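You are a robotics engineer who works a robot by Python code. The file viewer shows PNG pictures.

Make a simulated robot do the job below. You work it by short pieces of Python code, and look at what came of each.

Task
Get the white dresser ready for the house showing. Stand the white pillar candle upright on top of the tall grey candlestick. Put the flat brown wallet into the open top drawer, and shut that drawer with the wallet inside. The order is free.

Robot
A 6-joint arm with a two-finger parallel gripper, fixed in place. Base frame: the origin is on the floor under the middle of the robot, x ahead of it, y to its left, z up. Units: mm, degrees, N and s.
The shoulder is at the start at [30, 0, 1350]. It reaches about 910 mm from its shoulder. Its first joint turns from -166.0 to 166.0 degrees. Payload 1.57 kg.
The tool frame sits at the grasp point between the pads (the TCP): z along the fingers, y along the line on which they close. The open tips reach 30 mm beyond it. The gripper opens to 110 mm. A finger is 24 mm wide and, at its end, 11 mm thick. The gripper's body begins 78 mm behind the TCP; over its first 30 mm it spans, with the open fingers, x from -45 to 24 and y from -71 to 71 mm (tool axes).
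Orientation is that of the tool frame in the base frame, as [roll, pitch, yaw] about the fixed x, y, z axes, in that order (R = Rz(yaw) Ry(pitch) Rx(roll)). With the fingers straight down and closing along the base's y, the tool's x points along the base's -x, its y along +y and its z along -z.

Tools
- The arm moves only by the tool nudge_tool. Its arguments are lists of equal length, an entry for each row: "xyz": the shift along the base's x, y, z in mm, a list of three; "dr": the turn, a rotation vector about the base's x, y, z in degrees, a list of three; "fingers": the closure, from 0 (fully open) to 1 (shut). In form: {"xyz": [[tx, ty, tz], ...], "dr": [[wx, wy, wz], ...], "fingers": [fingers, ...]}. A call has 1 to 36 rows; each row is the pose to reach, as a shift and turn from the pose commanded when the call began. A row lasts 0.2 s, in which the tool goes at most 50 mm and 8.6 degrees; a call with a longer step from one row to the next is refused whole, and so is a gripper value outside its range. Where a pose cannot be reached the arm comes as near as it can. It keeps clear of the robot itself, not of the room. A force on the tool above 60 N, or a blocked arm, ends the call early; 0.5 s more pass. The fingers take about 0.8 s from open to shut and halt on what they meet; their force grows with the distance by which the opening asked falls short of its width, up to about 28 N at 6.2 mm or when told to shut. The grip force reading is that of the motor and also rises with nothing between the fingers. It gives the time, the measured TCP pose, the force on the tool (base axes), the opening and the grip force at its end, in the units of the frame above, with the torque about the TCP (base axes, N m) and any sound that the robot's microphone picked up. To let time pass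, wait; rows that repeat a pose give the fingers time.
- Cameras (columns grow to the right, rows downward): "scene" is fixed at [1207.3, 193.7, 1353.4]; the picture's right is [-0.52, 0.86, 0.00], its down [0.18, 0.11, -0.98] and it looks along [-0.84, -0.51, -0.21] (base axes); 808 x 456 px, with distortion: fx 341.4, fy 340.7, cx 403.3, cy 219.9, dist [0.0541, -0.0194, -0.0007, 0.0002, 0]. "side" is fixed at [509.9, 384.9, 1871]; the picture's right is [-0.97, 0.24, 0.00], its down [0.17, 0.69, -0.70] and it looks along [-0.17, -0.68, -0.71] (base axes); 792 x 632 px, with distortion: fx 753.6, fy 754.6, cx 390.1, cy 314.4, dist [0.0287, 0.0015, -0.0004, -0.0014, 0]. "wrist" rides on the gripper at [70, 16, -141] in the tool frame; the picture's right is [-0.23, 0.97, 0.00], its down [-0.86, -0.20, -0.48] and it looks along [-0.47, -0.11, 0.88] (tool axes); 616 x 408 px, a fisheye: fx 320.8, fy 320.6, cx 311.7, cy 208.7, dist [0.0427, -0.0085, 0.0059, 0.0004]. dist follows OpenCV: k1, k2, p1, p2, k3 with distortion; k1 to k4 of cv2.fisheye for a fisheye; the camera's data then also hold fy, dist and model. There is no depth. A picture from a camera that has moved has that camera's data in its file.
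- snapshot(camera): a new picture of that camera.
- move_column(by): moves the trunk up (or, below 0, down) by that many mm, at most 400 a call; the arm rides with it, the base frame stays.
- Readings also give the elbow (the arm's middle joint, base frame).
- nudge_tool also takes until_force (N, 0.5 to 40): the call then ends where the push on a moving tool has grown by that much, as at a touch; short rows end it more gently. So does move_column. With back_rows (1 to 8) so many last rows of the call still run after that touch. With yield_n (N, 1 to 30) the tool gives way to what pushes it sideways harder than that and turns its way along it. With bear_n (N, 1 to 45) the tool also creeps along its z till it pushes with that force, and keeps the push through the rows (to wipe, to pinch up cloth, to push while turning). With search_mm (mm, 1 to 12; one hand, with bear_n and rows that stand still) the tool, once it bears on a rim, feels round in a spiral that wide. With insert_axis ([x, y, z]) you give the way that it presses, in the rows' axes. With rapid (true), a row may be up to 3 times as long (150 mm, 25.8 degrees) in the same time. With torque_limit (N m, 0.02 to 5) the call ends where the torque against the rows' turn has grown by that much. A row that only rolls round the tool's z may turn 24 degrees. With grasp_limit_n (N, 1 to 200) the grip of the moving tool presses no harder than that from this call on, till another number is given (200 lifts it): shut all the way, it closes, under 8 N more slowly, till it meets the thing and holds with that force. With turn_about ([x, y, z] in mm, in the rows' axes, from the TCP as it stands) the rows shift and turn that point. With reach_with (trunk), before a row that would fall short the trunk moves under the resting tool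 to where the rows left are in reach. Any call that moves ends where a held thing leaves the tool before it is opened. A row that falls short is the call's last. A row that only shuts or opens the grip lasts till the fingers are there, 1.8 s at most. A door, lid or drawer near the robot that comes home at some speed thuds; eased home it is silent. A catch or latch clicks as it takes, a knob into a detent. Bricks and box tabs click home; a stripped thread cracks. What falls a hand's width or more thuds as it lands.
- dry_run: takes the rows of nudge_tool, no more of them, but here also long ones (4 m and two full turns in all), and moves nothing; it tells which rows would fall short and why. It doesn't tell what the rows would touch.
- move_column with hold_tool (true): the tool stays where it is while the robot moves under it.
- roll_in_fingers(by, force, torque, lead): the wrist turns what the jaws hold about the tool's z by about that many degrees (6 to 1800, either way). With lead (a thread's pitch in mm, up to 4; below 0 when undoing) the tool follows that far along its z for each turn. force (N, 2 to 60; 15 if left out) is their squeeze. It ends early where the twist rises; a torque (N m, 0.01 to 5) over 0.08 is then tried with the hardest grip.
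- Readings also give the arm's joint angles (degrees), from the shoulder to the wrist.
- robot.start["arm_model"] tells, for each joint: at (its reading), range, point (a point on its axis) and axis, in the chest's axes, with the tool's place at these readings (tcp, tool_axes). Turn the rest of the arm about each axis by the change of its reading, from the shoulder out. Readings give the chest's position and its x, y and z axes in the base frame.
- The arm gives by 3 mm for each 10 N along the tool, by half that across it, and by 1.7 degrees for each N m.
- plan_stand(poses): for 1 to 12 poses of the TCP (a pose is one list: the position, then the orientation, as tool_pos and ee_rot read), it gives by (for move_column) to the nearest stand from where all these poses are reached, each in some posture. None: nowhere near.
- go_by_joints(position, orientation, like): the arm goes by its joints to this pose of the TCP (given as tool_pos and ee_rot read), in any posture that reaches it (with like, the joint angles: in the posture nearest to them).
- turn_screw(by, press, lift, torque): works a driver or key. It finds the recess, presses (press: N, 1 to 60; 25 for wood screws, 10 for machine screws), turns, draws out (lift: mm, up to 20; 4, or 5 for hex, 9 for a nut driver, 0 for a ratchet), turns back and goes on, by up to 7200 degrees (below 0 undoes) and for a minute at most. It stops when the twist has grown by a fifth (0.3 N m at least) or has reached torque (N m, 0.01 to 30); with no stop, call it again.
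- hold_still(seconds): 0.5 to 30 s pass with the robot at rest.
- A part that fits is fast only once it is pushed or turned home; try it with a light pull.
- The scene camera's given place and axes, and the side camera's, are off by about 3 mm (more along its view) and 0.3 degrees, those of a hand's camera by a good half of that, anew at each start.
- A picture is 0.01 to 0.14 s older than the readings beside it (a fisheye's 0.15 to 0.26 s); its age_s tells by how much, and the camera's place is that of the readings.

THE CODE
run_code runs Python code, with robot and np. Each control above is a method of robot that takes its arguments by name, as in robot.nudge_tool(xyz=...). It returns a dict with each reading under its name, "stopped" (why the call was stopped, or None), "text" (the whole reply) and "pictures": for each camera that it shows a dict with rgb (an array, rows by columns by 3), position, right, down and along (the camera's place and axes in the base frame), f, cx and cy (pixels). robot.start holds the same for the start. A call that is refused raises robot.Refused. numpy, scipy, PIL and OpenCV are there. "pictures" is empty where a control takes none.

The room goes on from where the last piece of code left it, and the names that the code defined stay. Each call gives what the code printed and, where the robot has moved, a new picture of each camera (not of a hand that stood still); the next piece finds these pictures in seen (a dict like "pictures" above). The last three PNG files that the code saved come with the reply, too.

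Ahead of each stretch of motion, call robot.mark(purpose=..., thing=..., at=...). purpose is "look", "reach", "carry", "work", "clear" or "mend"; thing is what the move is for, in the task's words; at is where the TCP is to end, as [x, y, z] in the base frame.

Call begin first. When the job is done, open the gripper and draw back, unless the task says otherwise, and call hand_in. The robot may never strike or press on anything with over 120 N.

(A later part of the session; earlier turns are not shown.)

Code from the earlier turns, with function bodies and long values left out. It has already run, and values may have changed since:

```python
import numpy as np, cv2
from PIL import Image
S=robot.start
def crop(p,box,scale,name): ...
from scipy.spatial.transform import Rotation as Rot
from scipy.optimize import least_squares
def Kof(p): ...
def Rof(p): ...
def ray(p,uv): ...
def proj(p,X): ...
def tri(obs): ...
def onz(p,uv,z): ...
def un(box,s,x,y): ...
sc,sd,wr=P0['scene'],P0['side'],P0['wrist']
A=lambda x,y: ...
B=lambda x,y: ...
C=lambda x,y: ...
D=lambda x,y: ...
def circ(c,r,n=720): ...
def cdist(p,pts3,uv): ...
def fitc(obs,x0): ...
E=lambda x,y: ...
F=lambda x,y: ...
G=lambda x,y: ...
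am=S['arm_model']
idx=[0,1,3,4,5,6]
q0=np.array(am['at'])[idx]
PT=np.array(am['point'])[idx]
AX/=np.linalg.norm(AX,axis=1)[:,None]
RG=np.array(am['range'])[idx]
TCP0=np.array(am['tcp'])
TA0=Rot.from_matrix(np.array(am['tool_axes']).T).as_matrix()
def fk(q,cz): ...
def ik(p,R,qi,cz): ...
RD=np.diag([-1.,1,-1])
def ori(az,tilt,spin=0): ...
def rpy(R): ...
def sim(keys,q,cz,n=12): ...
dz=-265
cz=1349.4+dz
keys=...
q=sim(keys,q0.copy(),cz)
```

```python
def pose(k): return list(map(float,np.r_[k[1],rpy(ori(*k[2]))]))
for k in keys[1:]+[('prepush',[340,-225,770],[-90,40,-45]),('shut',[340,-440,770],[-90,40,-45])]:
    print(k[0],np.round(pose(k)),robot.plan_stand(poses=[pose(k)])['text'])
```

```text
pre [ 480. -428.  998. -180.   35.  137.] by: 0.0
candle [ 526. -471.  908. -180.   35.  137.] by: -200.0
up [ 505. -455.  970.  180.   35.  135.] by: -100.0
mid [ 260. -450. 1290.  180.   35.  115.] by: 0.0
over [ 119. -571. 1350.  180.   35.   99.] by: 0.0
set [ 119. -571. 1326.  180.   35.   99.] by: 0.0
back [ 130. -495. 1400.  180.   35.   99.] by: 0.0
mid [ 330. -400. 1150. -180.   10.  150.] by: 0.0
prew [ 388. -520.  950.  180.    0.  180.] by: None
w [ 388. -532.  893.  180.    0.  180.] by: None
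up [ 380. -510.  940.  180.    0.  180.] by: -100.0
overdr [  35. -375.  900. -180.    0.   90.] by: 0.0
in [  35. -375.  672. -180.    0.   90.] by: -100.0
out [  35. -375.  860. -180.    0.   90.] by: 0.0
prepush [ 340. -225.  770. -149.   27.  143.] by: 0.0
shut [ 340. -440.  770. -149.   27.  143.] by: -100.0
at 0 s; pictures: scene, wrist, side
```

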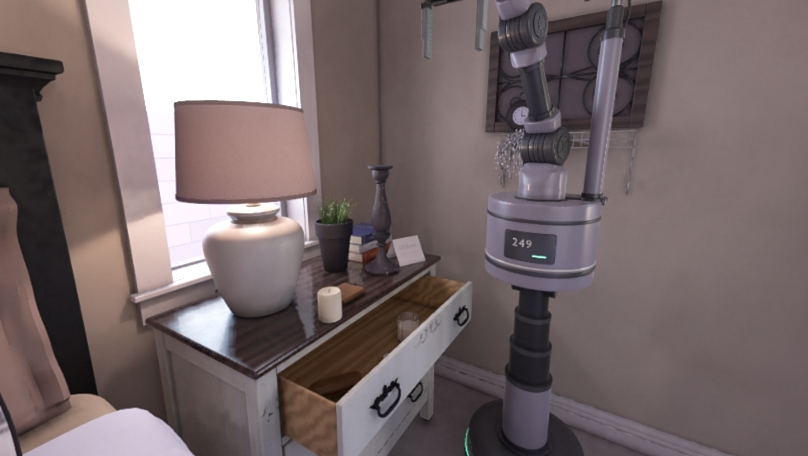

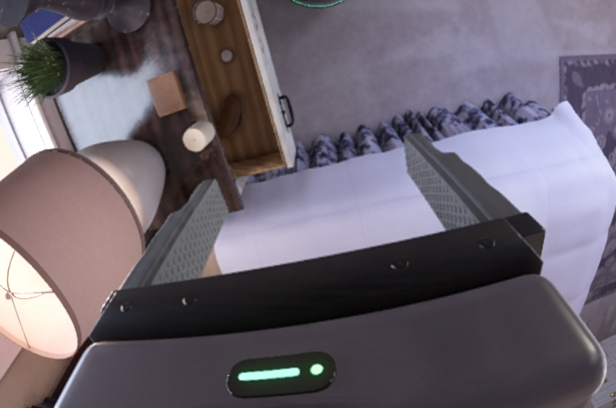

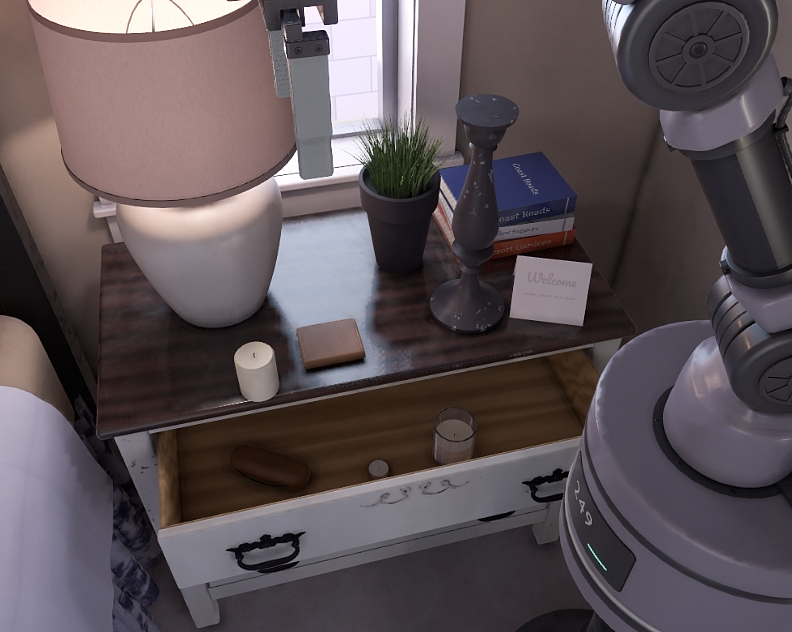

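```python
from scipy.interpolate import PchipInterpolator, CubicSpline
def Rm(e): return Rot.from_euler('xyz',e,degrees=True).as_matrix()
st={'p':np.array(S['tool_pos'],float),'R':Rm(S['ee_rot']),'a':np.array([0,0,0.]),'f':0.0}
def plan(wps,vmax=40,wmax=6.5,ramp=3,tail=0):
    # wps: (pos,(az,tilt,spin),fingers); smooth curve from the commanded pose
    K=np.array([np.r_[st['p'],st['a'],st['f']]]+[np.r_[p,a,f] for p,a,f in wps],float)
    seg=[max(np.linalg.norm(b[:3]-a[:3]),np.degrees(Rot.from_matrix(ori(*b[3:6])@ori(*a[3:6]).T).magnitude())*vmax/wmax,1e-3) for a,b in zip(K[:-1],K[1:])]
    u=np.r_[0,np.cumsum(seg)]; sp=PchipInterpolator(u,K) if len(K)>2 else (lambda x:K[0]+np.outer(np.atleast_1d(x)/u[-1],K[1]-K[0]))
    uu=np.linspace(0,u[-1],600); Q=sp(uu); Rs=Rot.from_matrix([ori(*k[3:6]) for k in Q])
    c=np.maximum(np.linalg.norm(np.diff(Q[:,:3],axis=0),axis=1)/vmax,np.degrees((Rs[1:]*Rs[:-1].inv()).magnitude())/wmax)+1e-9
    c=np.r_[0,np.cumsum(c)]; n=1
    while True:
        w=np.array([min(1,(i+1)/(ramp+1),(n-i)/(ramp+1)) for i in range(n)])
        if w.sum()>=c[-1]: break
        n+=1
    Q=sp(np.interp(np.cumsum(w)/w.sum()*c[-1],c,uu)); Q[-1]=K[-1]
    return np.vstack([Q]+[Q[-1:]]*tail)
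def rows(Q):
    return dict(xyz=[(k[:3]-st['p']).round(2).tolist() for k in Q],dr=[np.degrees(Rot.from_matrix(ori(*k[3:6])@st['R'].T).as_rotvec()).round(3).tolist() for k in Q],fingers=[float(np.clip(k[6],0,1)) for k in Q])
def run(Q,**kw):
    r=robot.nudge_tool(**rows(Q),**kw); print(r['text'])
    k=Q[-1]; st.update(p=k[:3].copy(),a=k[3:6].copy(),R=ori(*k[3:6]),f=k[6])
    if r['stopped']: st.update(p=np.array(r['tool_pos'],float),R=Rm(r['ee_rot'])); print('STOPPED',r['stopped'])
    return r
def dry(Q): print(len(Q),'rows:',robot.dry_run(**rows(Q))['text'])
robot.mark(purpose='reach',thing='white pillar candle',at=[526,-471,908])
r=robot.move_column(by=-250); print(r['text'])
st.update(p=np.array(r['tool_pos'],float),R=Rm(r['ee_rot']))
Q=plan([([480,-428,998],[-43,35,0],0)])
d=robot.dry_run(**rows(Q)); print(len(Q),d['text']); print({k:v for k,v in d.items() if k not in('text','pictures')})
```

```text
time: 3.7
tool_pos: [449.1, -137.8, 1329.5]
ee_rot: [180.0, 0.1, 179.9]
force: [0.4, -0.2, -0.6]
wrist_torque: [0.0, 0.0, 0.01]
width: 109.9
finger_force: 0.0
joint angles: [18.4, 24.0, 0.0, 39.8, -67.7, 156.9, -86.1]
elbow: [194.3, -54.2, 1399.6]
trunk travel left (down, up): [-93.0, 497.0]
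chest position: [0.5, 0.1, 1100.8]
chest axes: [[1.0, 0.0, -0.0002], [0.0, 1.0, 0.0001], [0.0002, -0.0001, 1.0]]
15 every row is in reach
{'stopped': None, 'every row is in reach': ''}
at 4 s; pictures: scene, wrist, side
```

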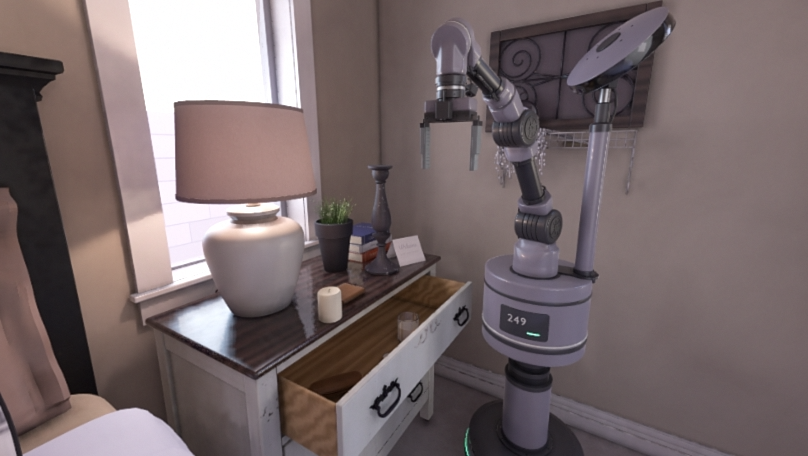

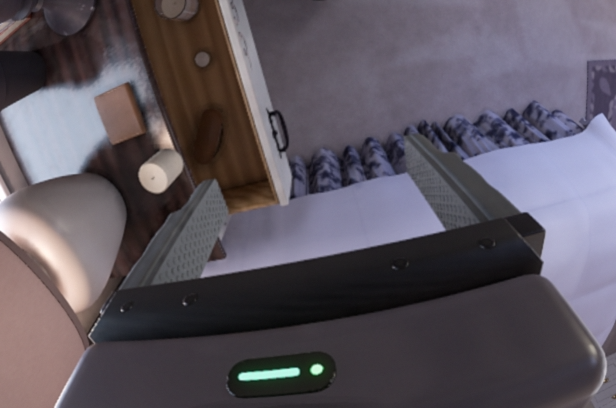

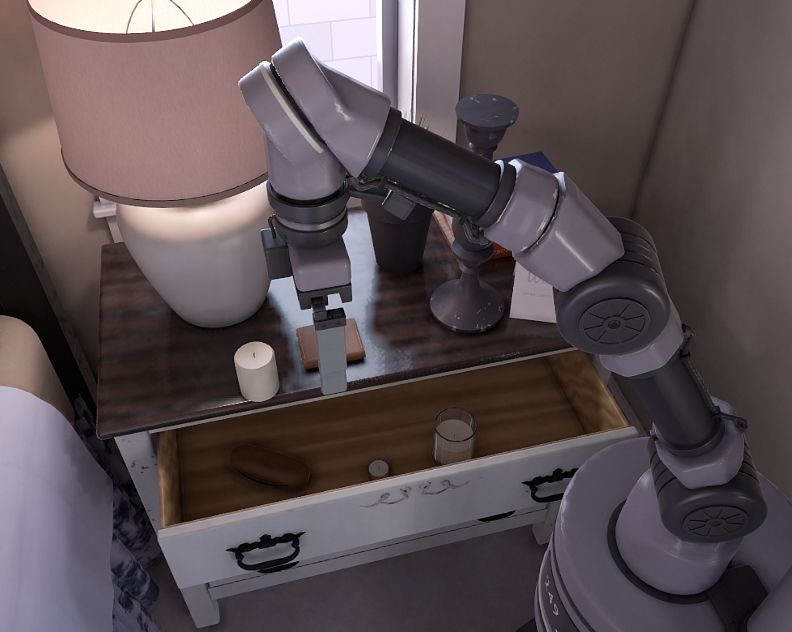

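```python
P1={k:dict(v) for k,v in seen.items()}; r1=r
crop(P1['side'],(230,130,440,400),4.5,'a.png')
crop(P1['scene'],(400,10,520,180),7,'b.png')
crop(P1['wrist'],(0,0,320,230),4,'c.png')
T=np.array(r['tool_pos']);Rt=Rm(r['ee_rot'])
print(un((0,0),1,0,0),(proj(sd,P1['wrist']['position'])-[230,130])*4.5,(proj(sc,P1['wrist']['position'])-[400,10])*7)
for v in ([0,55,30],[0,66,30],[0,-55,30],[0,-66,30],[0,0,-78],[0,0,-243]):
    X=T+Rt@v; print(v,((proj(sd,X)-[230,130]+.5)*4.5).round(),((proj(sc,X)-[400,10]+.5)*7).round())
```

```text
[0. 0.] [[736.47945349 364.91890496]] [[486.19835223 594.30589504]]
[0, 55, 30] [[ 469. 1154.]] [[ 502. 1119.]]
[0, 66, 30] [[ 479. 1193.]] [[ 534. 1120.]]
[0, -55, 30] [[381. 807.]] [[ 202. 1108.]]
[0, -66, 30] [[373. 775.]] [[ 174. 1107.]]
[0, 0, -78] [[391. 616.]] [[357. 781.]]
[0, 0, -243] [[ 324. -111.]] [[376. 226.]]
at 4 s; pictures: a.png, b.png, c.png
```

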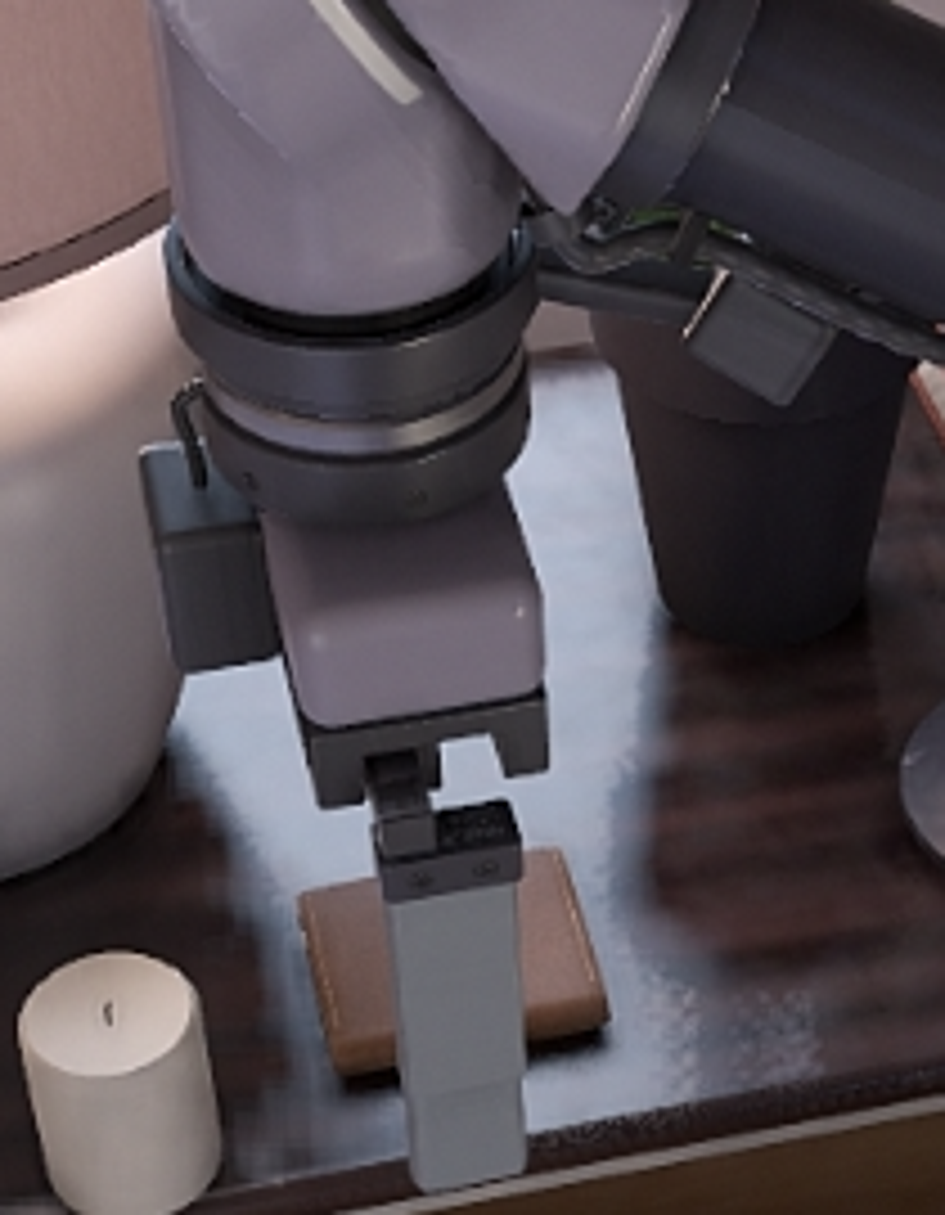

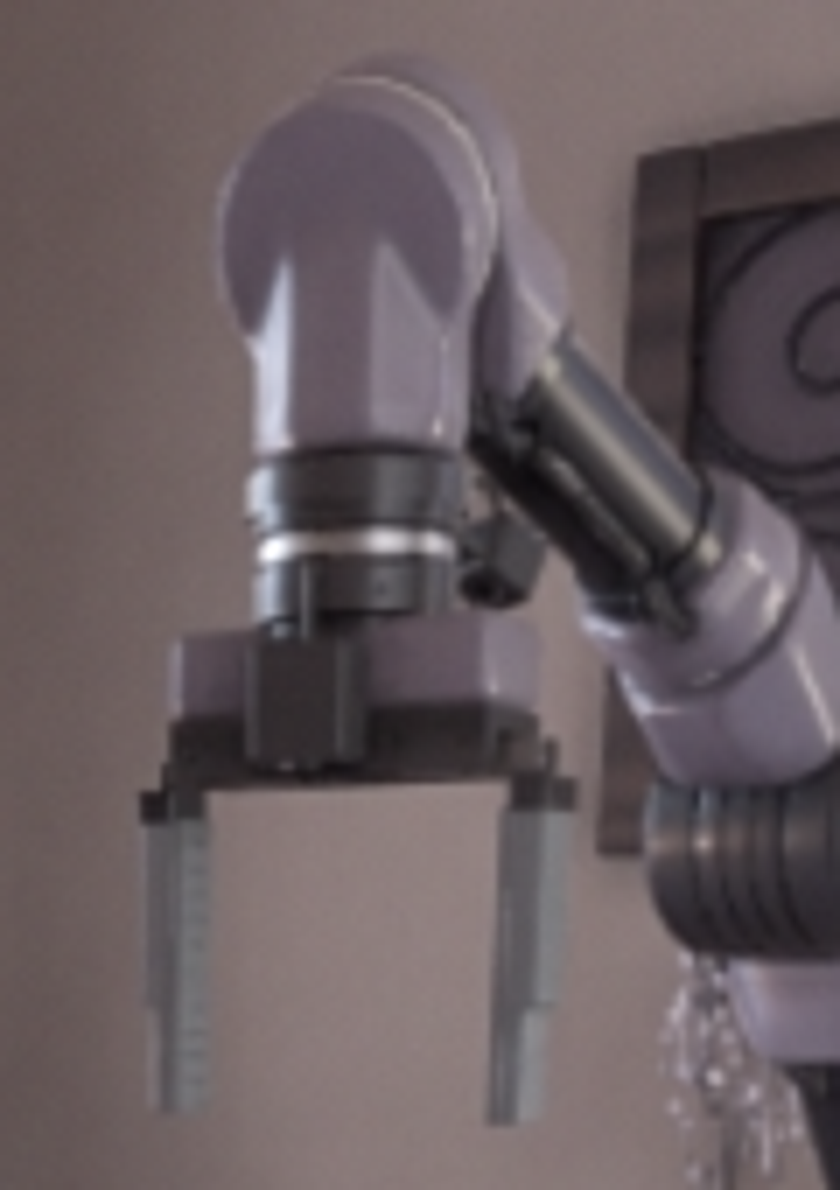

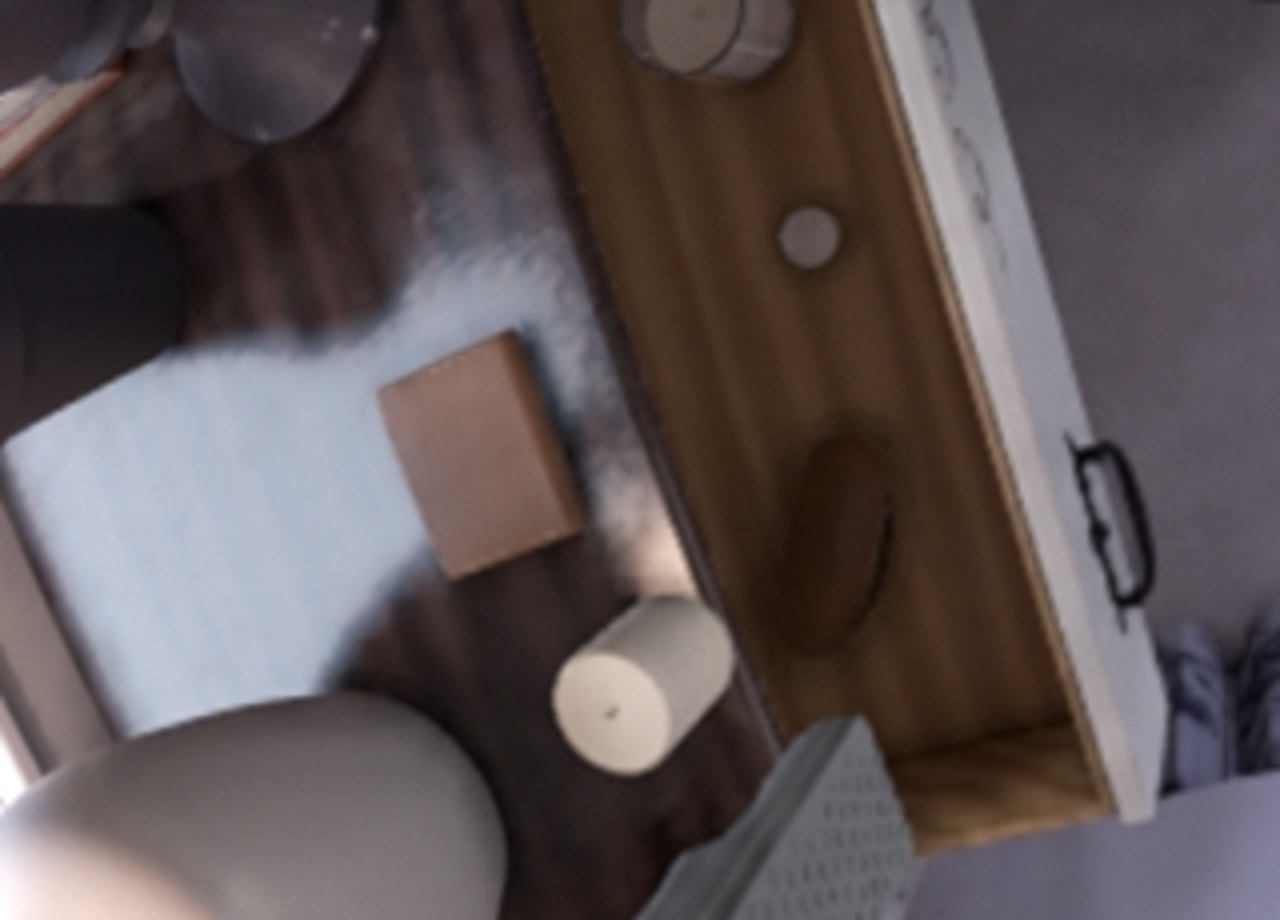

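```python
r=run(Q)
```

```text
time: 7.1
tool_pos: [479.9, -427.9, 997.3]
ee_rot: [180.0, 34.9, 137.3]
force: [-0.4, -0.4, 0.1]
wrist_torque: [0.0, 0.01, 0.02]
width: 109.9
finger_force: 0.0
joint angles: [43.9, 32.5, 0.0, 97.1, -1.9, 17.8, -7.9]
elbow: [186.3, -147.3, 1370.4]
joints allow a turn about the tool's z of: [180.0, -160.0]
trunk travel left (down, up): [-93.0, 497.0]
chest position: [0.2, 0.3, 1100.7]
chest axes: [[1.0, 0.0, 0.0001], [0.0, 1.0, -0.0001], [-0.0001, 0.0001, 1.0]]
at 7 s; pictures: scene, wrist, side
```

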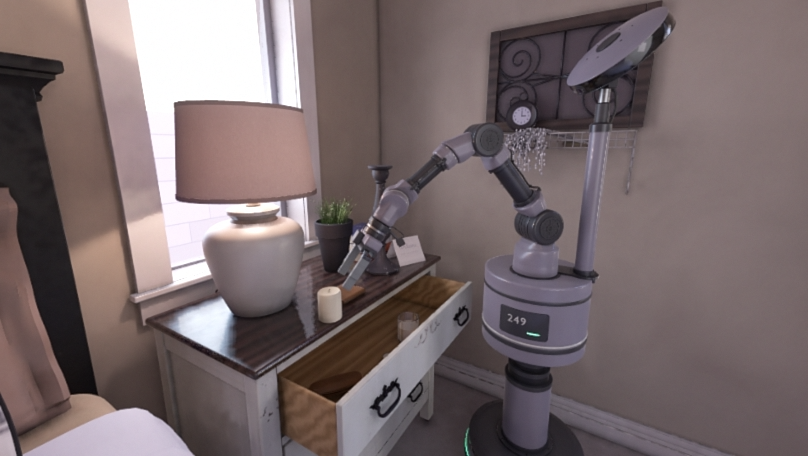

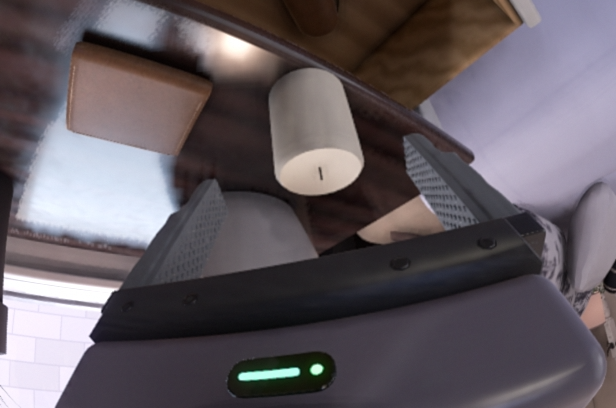

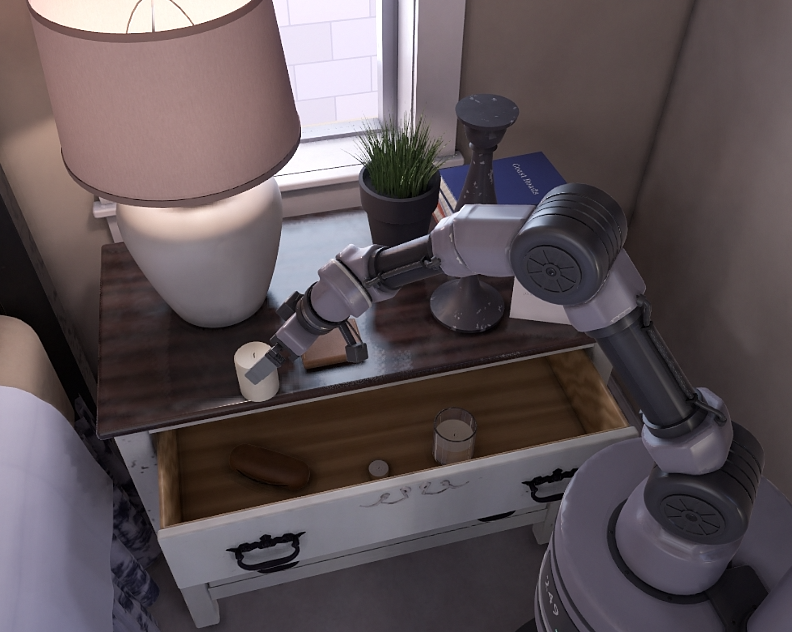

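```python
P2={k:dict(v) for k,v in seen.items()}; r2=r
def overlay(p,curves,box,s,name,col=(0,255,0)):
    im=np.array(Image.fromarray(p['rgb']).crop(box).resize((int((box[2]-box[0])*s),int((box[3]-box[1])*s)),Image.BICUBIC))
    for c in curves:
        q=(proj(p,c)-box[:2]+.5)*s-.5
        for x,y in q:
            if abs(x)<1e4 and abs(y)<1e4: cv2.circle(im,(int(round(x)),int(round(y))),1,col,-1)
    Image.fromarray(im).save(name)
def poly(P,n=12):
    P=np.array(P,float);return np.vstack([np.linspace(a,b,n) for a,b in zip(P,np.roll(P,-1,0))])
overlay(P2['wrist'],[circ([526,-471,941],32.5,48),circ([526,-471,860],32.5,48)],(240,50,400,210),6,'a.png')
crop(P2['wrist'],(50,20,230,170),6,'b.png')
```

```text
at 7 s; pictures: a.png, b.png
```

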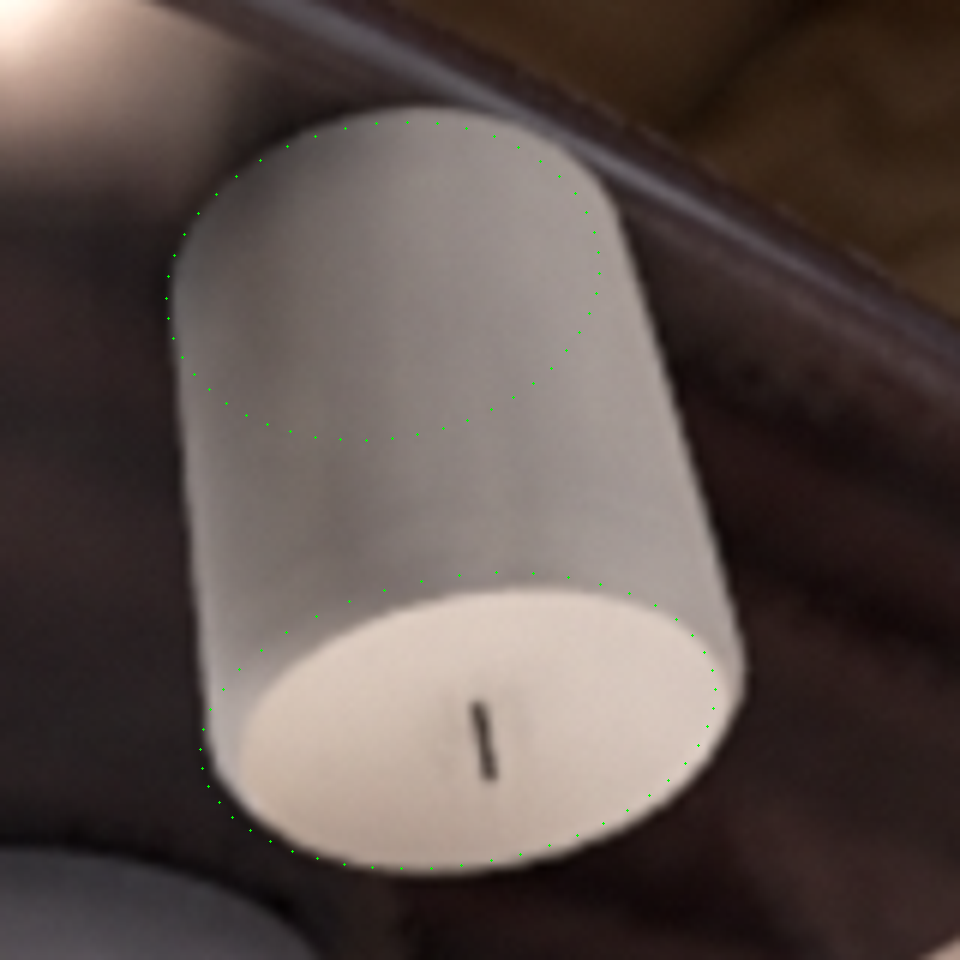

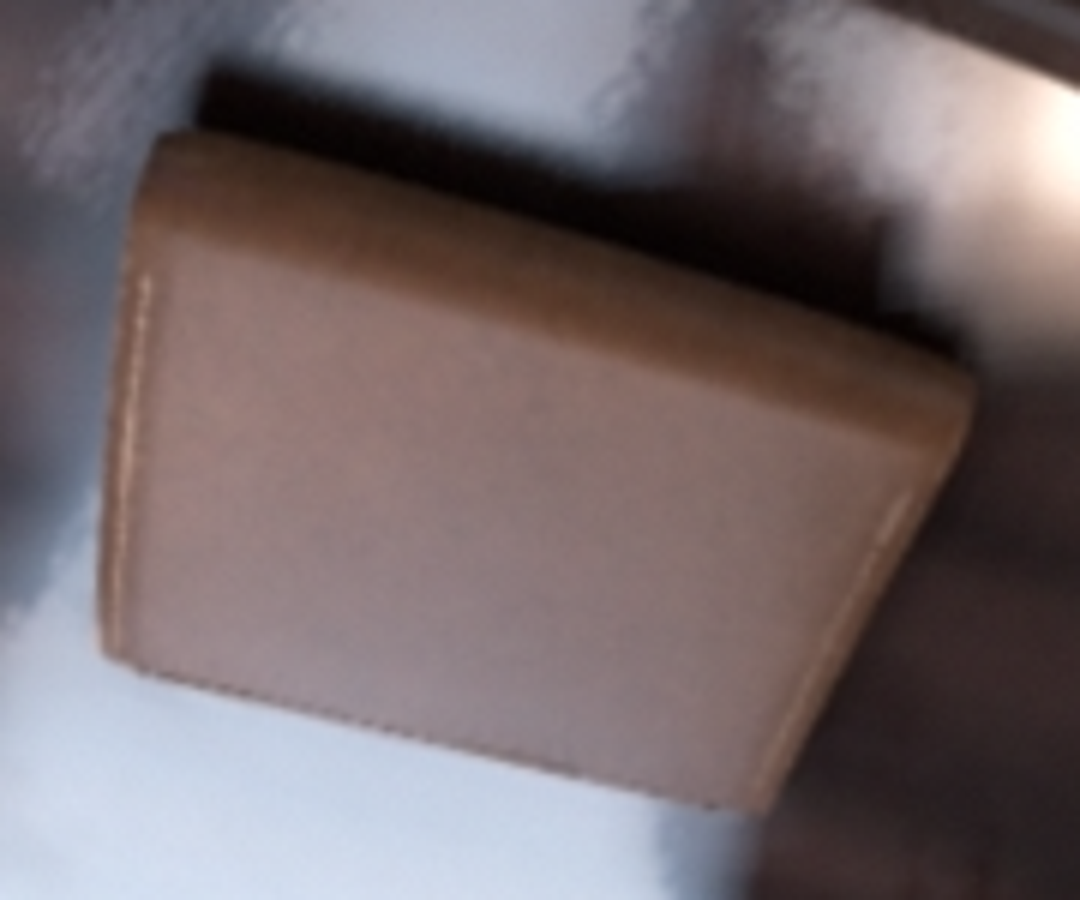

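```python
H=lambda x,y:(P2['wrist'],un((240,50),6,x,y)); I=lambda x,y:(P2['wrist'],un((50,20),6,x,y)); J=lambda x,y:(P1['wrist'],un((0,0),4,x,y))
print('wick base',tri([A(356,609),B(216,308),J(617,707),H(477,703)]))
print('candle bottom',fitc([B(165,455),B(195,480),B(238,487),B(290,468),B(316,425),E(715,955),E(735,968),E(762,972),E(795,963),E(808,945),J(660,595),J(710,607),J(736,655),H(174,275),H(230,178),H(320,122),H(420,106),H(520,125),H(600,185)],[526,-471,860,33]))
print('back -x',tri([A(422,570),B(617,153),J(378,392),I(102,657)]))
print('back +x',tri([B(385,193),J(451,581),I(766,816)]))
print('front -x (side mid)',tri([B(661,298),J(512,330),I(140,175)]))
print('front +x (side mid)',tri([B(421,347),J(580,532),I(972,420)]))
print('front -x low',tri([B(662,308),I(165,135)]),'front +x low',tri([B(425,358),I(977,378)]))
```

```text
wick base (array([ 526.8, -468.4,  937.8]), array([ 0.5,  0. ,  0.3,  1.7,  0.1,  1.1, -0.5,  0.6]))
candle bottom (array([ 526.3, -468.2,  860.8,   33.2]), array([ 0. , -1.6, -2. , -1.8, -0.8,  0.4,  0.1,  0.7,  0.7, -0.2,  0.1,
        0.5,  0.4,  0.1, -0. ,  0.6,  0.4,  0.5,  0.7]))
back -x (array([ 336.3, -575. ,  878.9]), array([-0.1, -0.6,  0.8,  0.5, -0.7,  0.1,  0.5,  0. ]))
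back +x (array([ 445.6, -576.8,  877.4]), array([-0.1,  0.9, -0.5,  0. , -0.1,  0.3]))
front -x (side mid) (array([ 338.3, -474.7,  890.5]), array([ 0.6, -0.3,  0.1,  0.5,  0.1, -0.1]))
front +x (side mid) (array([ 445.2, -486.2,  875.1]), array([-0.5, -0.2,  0.5, -0.5, -0.1,  0.1]))
front -x low (array([ 340.5, -468.4,  890.7]), array([-0.,  0., -0.,  0.])) front +x low (array([ 443.6, -481.1,  872.6]), array([-0., -0.,  0., -0.]))
at 7 s; pictures: none, as the robot has not moved
```

```python
Q=plan([([526.6,-468.6,908],[-43,35,0],0.1)],vmax=28,ramp=2,tail=1)
Q=np.vstack([Q,np.r_[Q[-1,:6],1.0]])
r=run(Q,grasp_limit_n=22); r3=r
```

```text
time: 10.5
tool_pos: [527.4, -469.2, 906.5]
ee_rot: [-179.9, 35.0, 137.1]
force: [1.3, 0.9, -0.1]
mean force: [0.22, 0.01, -0.12]
wrist_torque: [0.01, 0.05, 0.01]
width: 65.7
finger_force: 22.7
joint angles: [43.4, 50.1, 0.0, 82.5, -3.0, 14.3, -4.5]
elbow: [235.9, -198.7, 1291.7]
joints allow a turn about the tool's z of: [180.0, -170.0]
trunk travel left (down, up): [-93.0, 497.0]
chest position: [0.3, 0.2, 1100.7]
chest axes: [[1.0, 0.0, 0.0], [0.0, 1.0, 0.0], [0.0, 0.0, 1.0]]
at 11 s; pictures: scene, wrist, side
```

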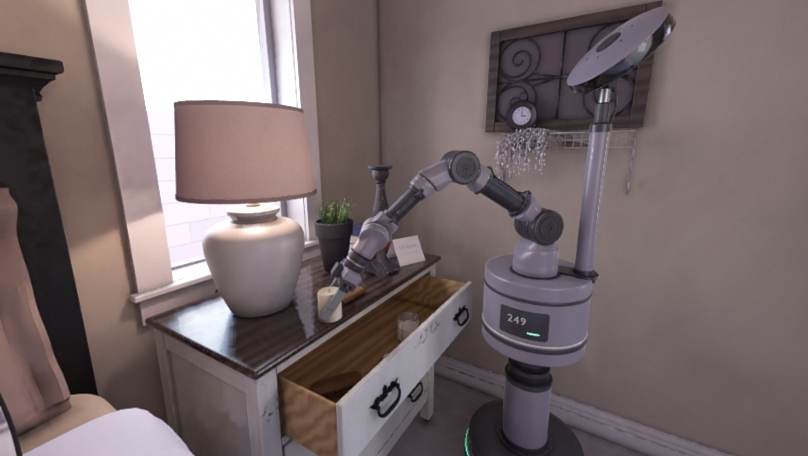

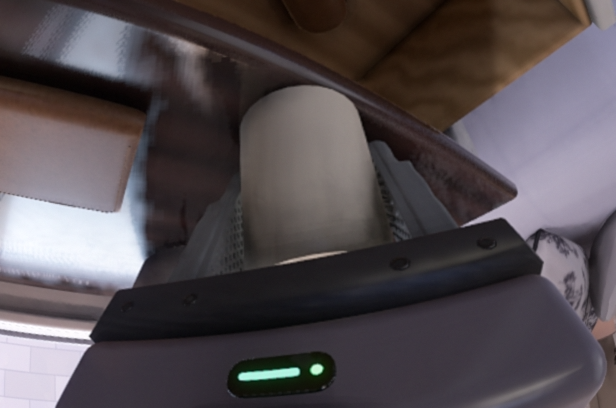

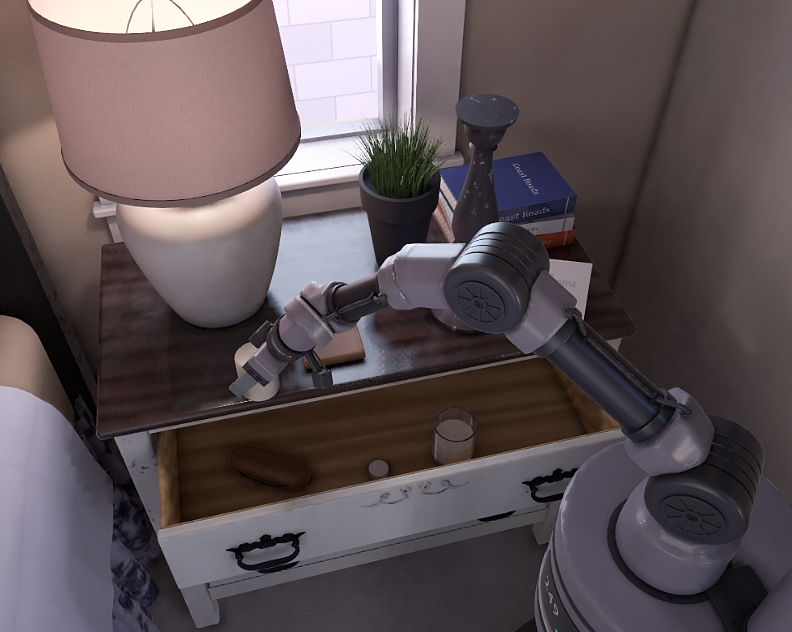

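```python
P3={k:dict(v) for k,v in seen.items()}
Q=plan([([515,-463,960],[-44,35,0],1),([300,-470,1250],[-62,35,0],1),([190,-520,1352],[-75,35,0],1),([119.5,-569,1349],[-80,35,0],1)],vmax=38,ramp=4,tail=1)
for k in Q: print(k.round(0), 'stick dist',np.hypot(k[0]-119,k[1]+570).round(),'foot z',(k[2]-46).round())
d=robot.dry_run(**rows(Q)); print(d['text'])
if 'every row is in reach' in d['text']:
    robot.mark(purpose='carry',thing='white pillar candle',at=[119.5,-569,1324])
    r=run(Q); r4=r
```

```text
[ 525. -468.  915.  -43.   35.    0.    1.] stick dist 419.0 foot z 869.0
[ 523. -466.  930.  -43.   35.    0.    1.] stick dist 417.0 foot z 884.0
[ 518. -463.  951.  -44.   35.    0.    1.] stick dist 413.0 foot z 905.0
[ 508. -463.  979.  -45.   35.    0.    1.] stick dist 404.0 foot z 933.0
[ 4.930e+02 -4.630e+02  1.013e+03 -4.600e+01  3.500e+01  0.000e+00
  1.000e+00] stick dist 389.0 foot z 967.0
[ 4.740e+02 -4.630e+02  1.045e+03 -4.700e+01  3.500e+01  0.000e+00
  1.000e+00] stick dist 371.0 foot z 999.0
[ 4.530e+02 -4.640e+02  1.076e+03 -4.900e+01  3.500e+01  0.000e+00
  1.000e+00] stick dist 351.0 foot z 1030.0
[ 4.310e+02 -4.640e+02  1.105e+03 -5.100e+01  3.500e+01  0.000e+00
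  1.000e+00] stick dist 329.0 foot z 1059.0
[ 4.070e+02 -4.650e+02  1.134e+03 -5.300e+01  3.500e+01  0.000e+00
  1.000e+00] stick dist 307.0 foot z 1088.0
[ 3.830e+02 -4.660e+02  1.161e+03 -5.500e+01  3.500e+01  0.000e+00
  1.000e+00] stick dist 283.0 foot z 1115.0
[ 3.580e+02 -4.670e+02  1.189e+03 -5.700e+01  3.500e+01  0.000e+00
  1.000e+00] stick dist 260.0 foot z 1143.0
[ 3.320e+02 -4.680e+02  1.216e+03 -5.900e+01  3.500e+01  0.000e+00
  1.000e+00] stick dist 236.0 foot z 1170.0
[ 3.070e+02 -4.700e+02  1.243e+03 -6.100e+01  3.500e+01  0.000e+00
  1.000e+00] stick dist 213.0 foot z 1197.0
[ 2.83e+02 -4.73e+02  1.27e+03 -6.40e+01  3.50e+01  0.00e+00  1.00e+00] stick dist 190.0 foot z 1224.0
[ 2.610e+02 -4.810e+02  1.299e+03 -6.700e+01  3.500e+01  0.000e+00
  1.000e+00] stick dist 167.0 foot z 1253.0
[ 2.380e+02 -4.930e+02  1.325e+03 -7.000e+01  3.500e+01  0.000e+00
  1.000e+00] stick dist 141.0 foot z 1279.0
[ 2.110e+02 -5.080e+02  1.346e+03 -7.300e+01  3.500e+01  0.000e+00
  1.000e+00] stick dist 111.0 foot z 1300.0
[ 1.800e+02 -5.260e+02  1.352e+03 -7.600e+01  3.500e+01  0.000e+00
  1.000e+00] stick dist 75.0 foot z 1306.0
[ 1.550e+02 -5.420e+02  1.352e+03 -7.800e+01  3.500e+01  0.000e+00
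  1.000e+00] stick dist 45.0 foot z 1306.0
[ 1.370e+02 -5.560e+02  1.351e+03 -7.900e+01  3.500e+01  0.000e+00
  1.000e+00] stick dist 23.0 foot z 1305.0
[ 1.25e+02 -5.65e+02  1.35e+03 -8.00e+01  3.50e+01  0.00e+00  1.00e+00] stick dist 8.0 foot z 1304.0
[ 1.200e+02 -5.690e+02  1.349e+03 -8.000e+01  3.500e+01  0.000e+00
  1.000e+00] stick dist 1.0 foot z 1303.0
[ 1.200e+02 -5.690e+02  1.349e+03 -8.000e+01  3.500e+01  0.000e+00
  1.000e+00] stick dist 1.0 foot z 1303.0
every row is in reach
time: 15.4
tool_pos: [119.9, -569.6, 1348.9]
ee_rot: [180.0, 34.8, 100.2]
force: [-1.0, 0.5, -3.2]
wrist_torque: [-0.04, -0.04, -0.01]
width: 65.8
finger_force: 22.8
joint angles: [81.5, 19.9, 0.0, 51.2, -24.9, 88.3, -27.5]
elbow: [52.7, -147.6, 1411.1]
joints allow a turn about the tool's z of: [200.0, -140.0]
trunk travel left (down, up): [-93.0, 497.0]
chest position: [0.5, 0.2, 1100.7]
chest axes: [[1.0, 0.0, -0.0002], [0.0, 1.0, 0.0], [0.0002, 0.0, 1.0]]
at 15 s; pictures: scene, wrist, side
```

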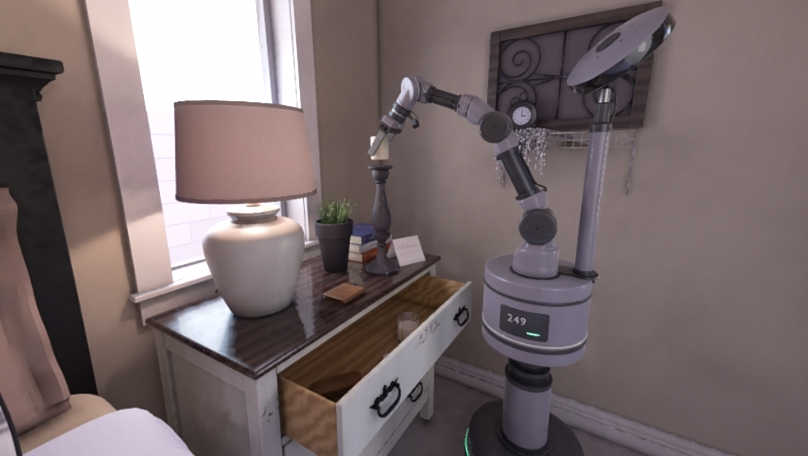

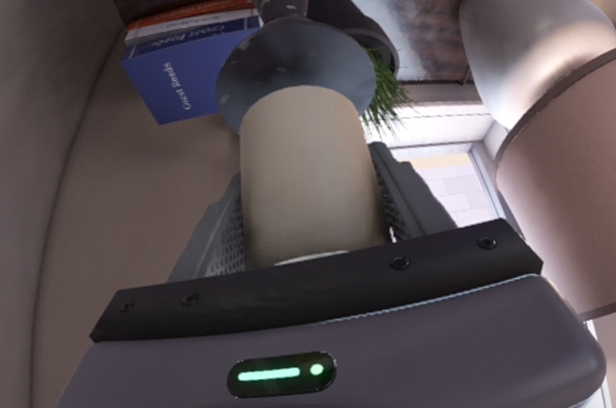

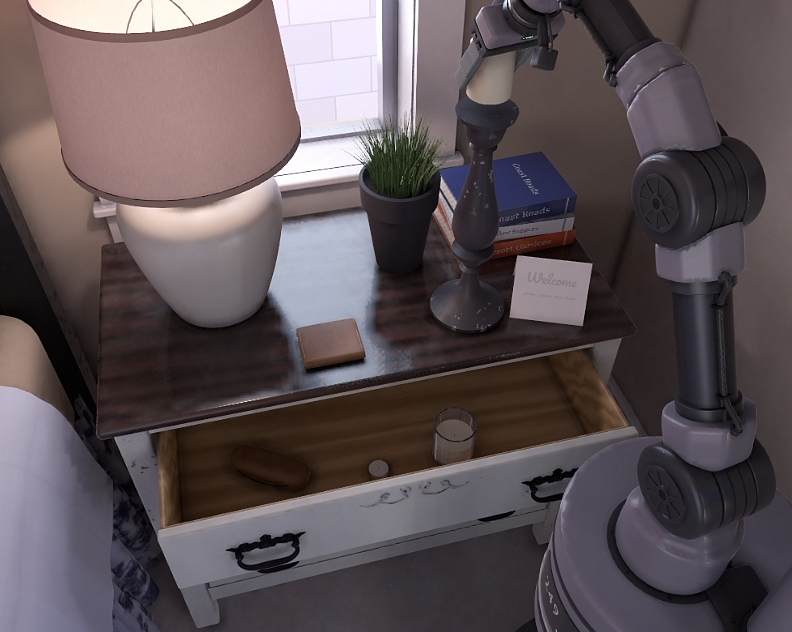

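```python
np.set_printoptions(suppress=True,linewidth=160)
P4={k:dict(v) for k,v in seen.items()}
T=np.array(r['tool_pos']); foot=T+[-0.6,0.8,-46]
cs=[circ([119.3,-570.6,1278.5],47.5,60),circ(foot,33,48)]
overlay(P4['wrist'],cs,(200,0,400,170),5.5,'a.png')
overlay(P4['side'],cs,(440,30,540,150),9,'b.png')
overlay(P4['scene'],[c[::3] for c in cs],(355,120,405,185),14,'c.png')
```

```text
at 15 s; pictures: a.png, b.png, c.png
```

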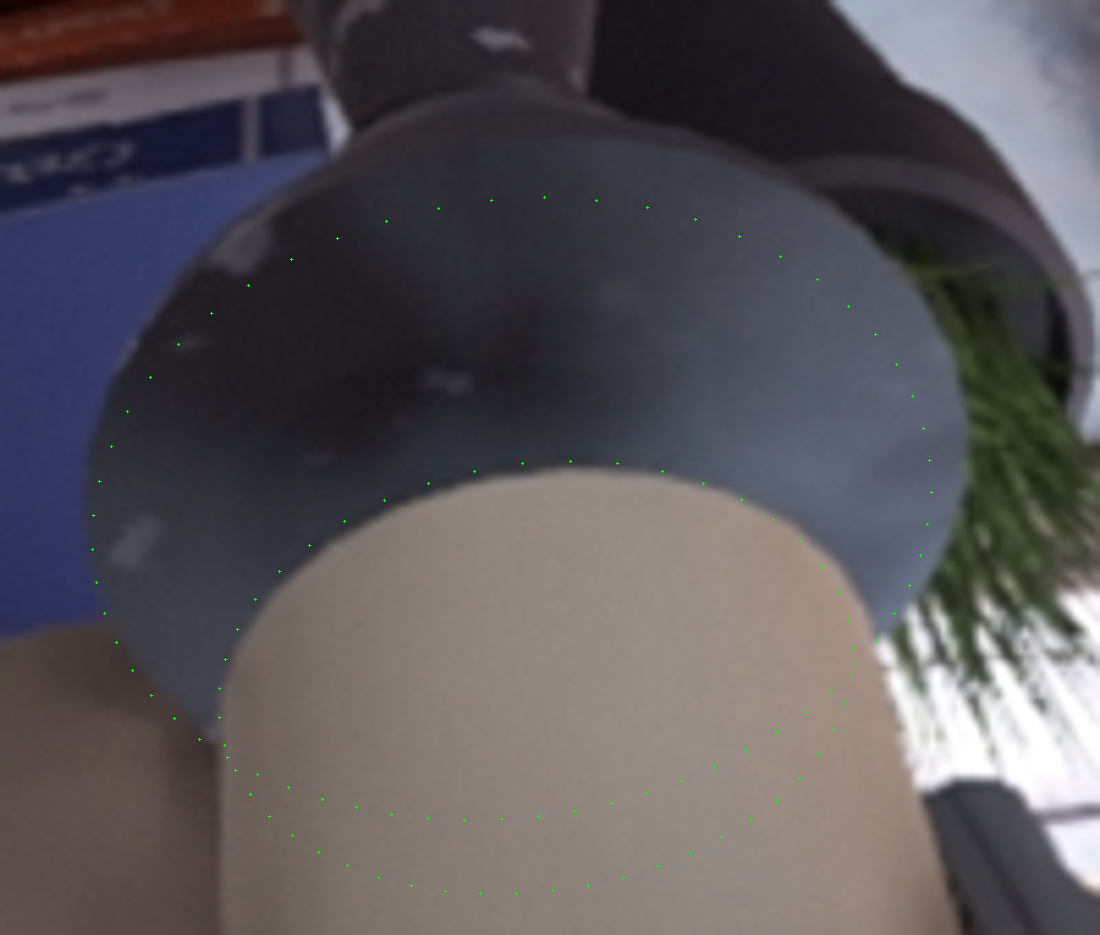

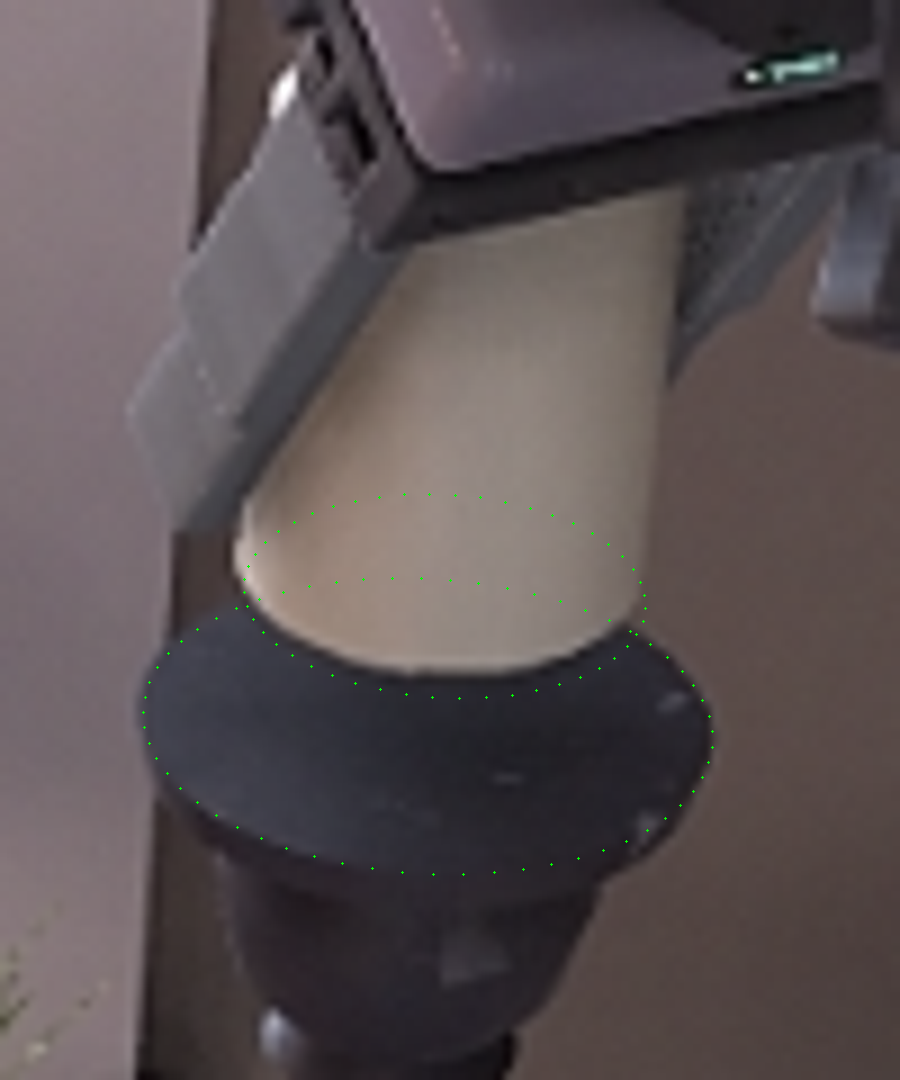

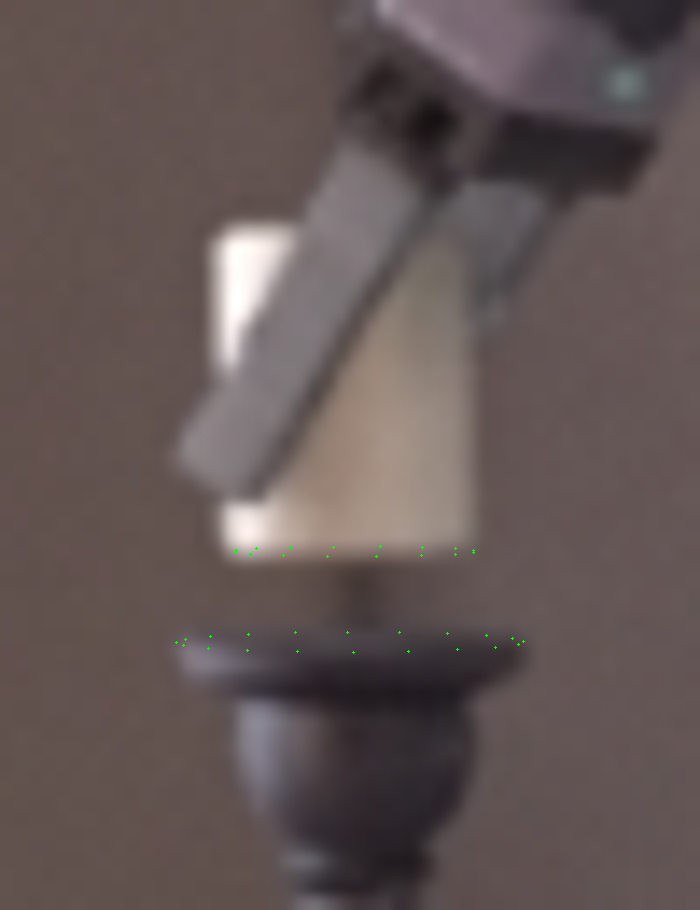

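```python
K_=lambda x,y:(P4['wrist'],un((200,0),5.5,x,y))
pl=[K_(88,480),K_(105,620),K_(160,695),K_(210,742),K_(130,360),K_(540,137),K_(680,150),K_(830,205),K_(930,310),K_(968,430),K_(950,540),K_(890,630)]
for z in (1276,1278.5,1281):
    rr=least_squares(lambda x:[cdist(p,circ([x[0],x[1],z],x[2]),uv) for p,uv in pl],[119,-566,48],diff_step=1e-4,x_scale=10);print(z,rr.x.round(1),rr.fun.round(1))
cb=[K_(222,700),K_(260,610),K_(350,530),K_(470,482),K_(590,467),K_(720,490),K_(820,545),K_(870,630)]
for z in (1301,1303,1305):
    rr=least_squares(lambda x:[cdist(p,circ([x[0],x[1],z],x[2]),uv) for p,uv in cb],[119,-566,33],diff_step=1e-4,x_scale=10);print(z,rr.x.round(1),rr.fun.round(1))
```

```text
1276 [ 121.4 -568.5   50.4] [-1.1  0.5  0.5  1.6 -1.1  0.2  0.1  1.2  0.3 -0.2 -0.4 -1.4]
1278.5 [ 121.2 -566.2   49.5] [-1.1  0.5  0.5  1.6 -1.1  0.2  0.1  1.2  0.3 -0.2 -0.4 -1.4]
1281 [ 121.1 -563.9   48.7] [-1.1  0.5  0.5  1.6 -1.1  0.2  0.1  1.2  0.3 -0.2 -0.4 -1.4]
1301 [ 120.7 -573.4   35. ] [ 0.  -0.   0.  -0.1  0.1 -0.2  0.3 -0.1]
1303 [ 120.6 -571.1   34.4] [ 0.  -0.   0.  -0.1  0.1 -0.2  0.3 -0.1]
1305 [ 120.5 -568.8   33.8] [ 0.  -0.   0.  -0.1  0.1 -0.2  0.3 -0.1]
at 15 s; pictures: none, as the robot has not moved
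```

```python
zs=[1345,1340,1335,1331.5,1329]+list(np.arange(1327.7,1316,-1.2))
Q=np.array([[119.5+0.6*min(1,(i+1)/3),-569+4*min(1,(i+1)/3),z,-80,35,0,1] for i,z in enumerate(zs)])
r=run(Q,until_force=3); r5=r
```

```text
time: 17.9
tool_pos: [119.8, -566.9, 1325.1]
ee_rot: [180.0, 34.8, 100.2]
force: [0.3, 0.1, -2.4]
wrist_torque: [0.01, 0.0, 0.0]
width: 65.8
finger_force: 22.3
joint angles: [81.3, 16.9, 0.0, 60.2, -22.1, 80.7, -24.6]
elbow: [50.9, -134.0, 1418.6]
joints allow a turn about the tool's z of: [190.0, -140.0]
trunk travel left (down, up): [-94.0, 496.0]
chest position: [0.3, 0.1, 1100.6]
chest axes: [[1.0, 0.0, 0.0], [0.0, 1.0, 0.0001], [0.0, -0.0001, 1.0]]
stopped in row 10: the force on the tool changed by as much as was asked; the commanded pose now lies on the row's line, as far along as the tool got
STOPPED stopped in row 10: the force on the tool changed by as much as was asked; the commanded pose now lies on the row's line, as far along as the tool got
at 18 s; pictures: scene, wrist, side
```

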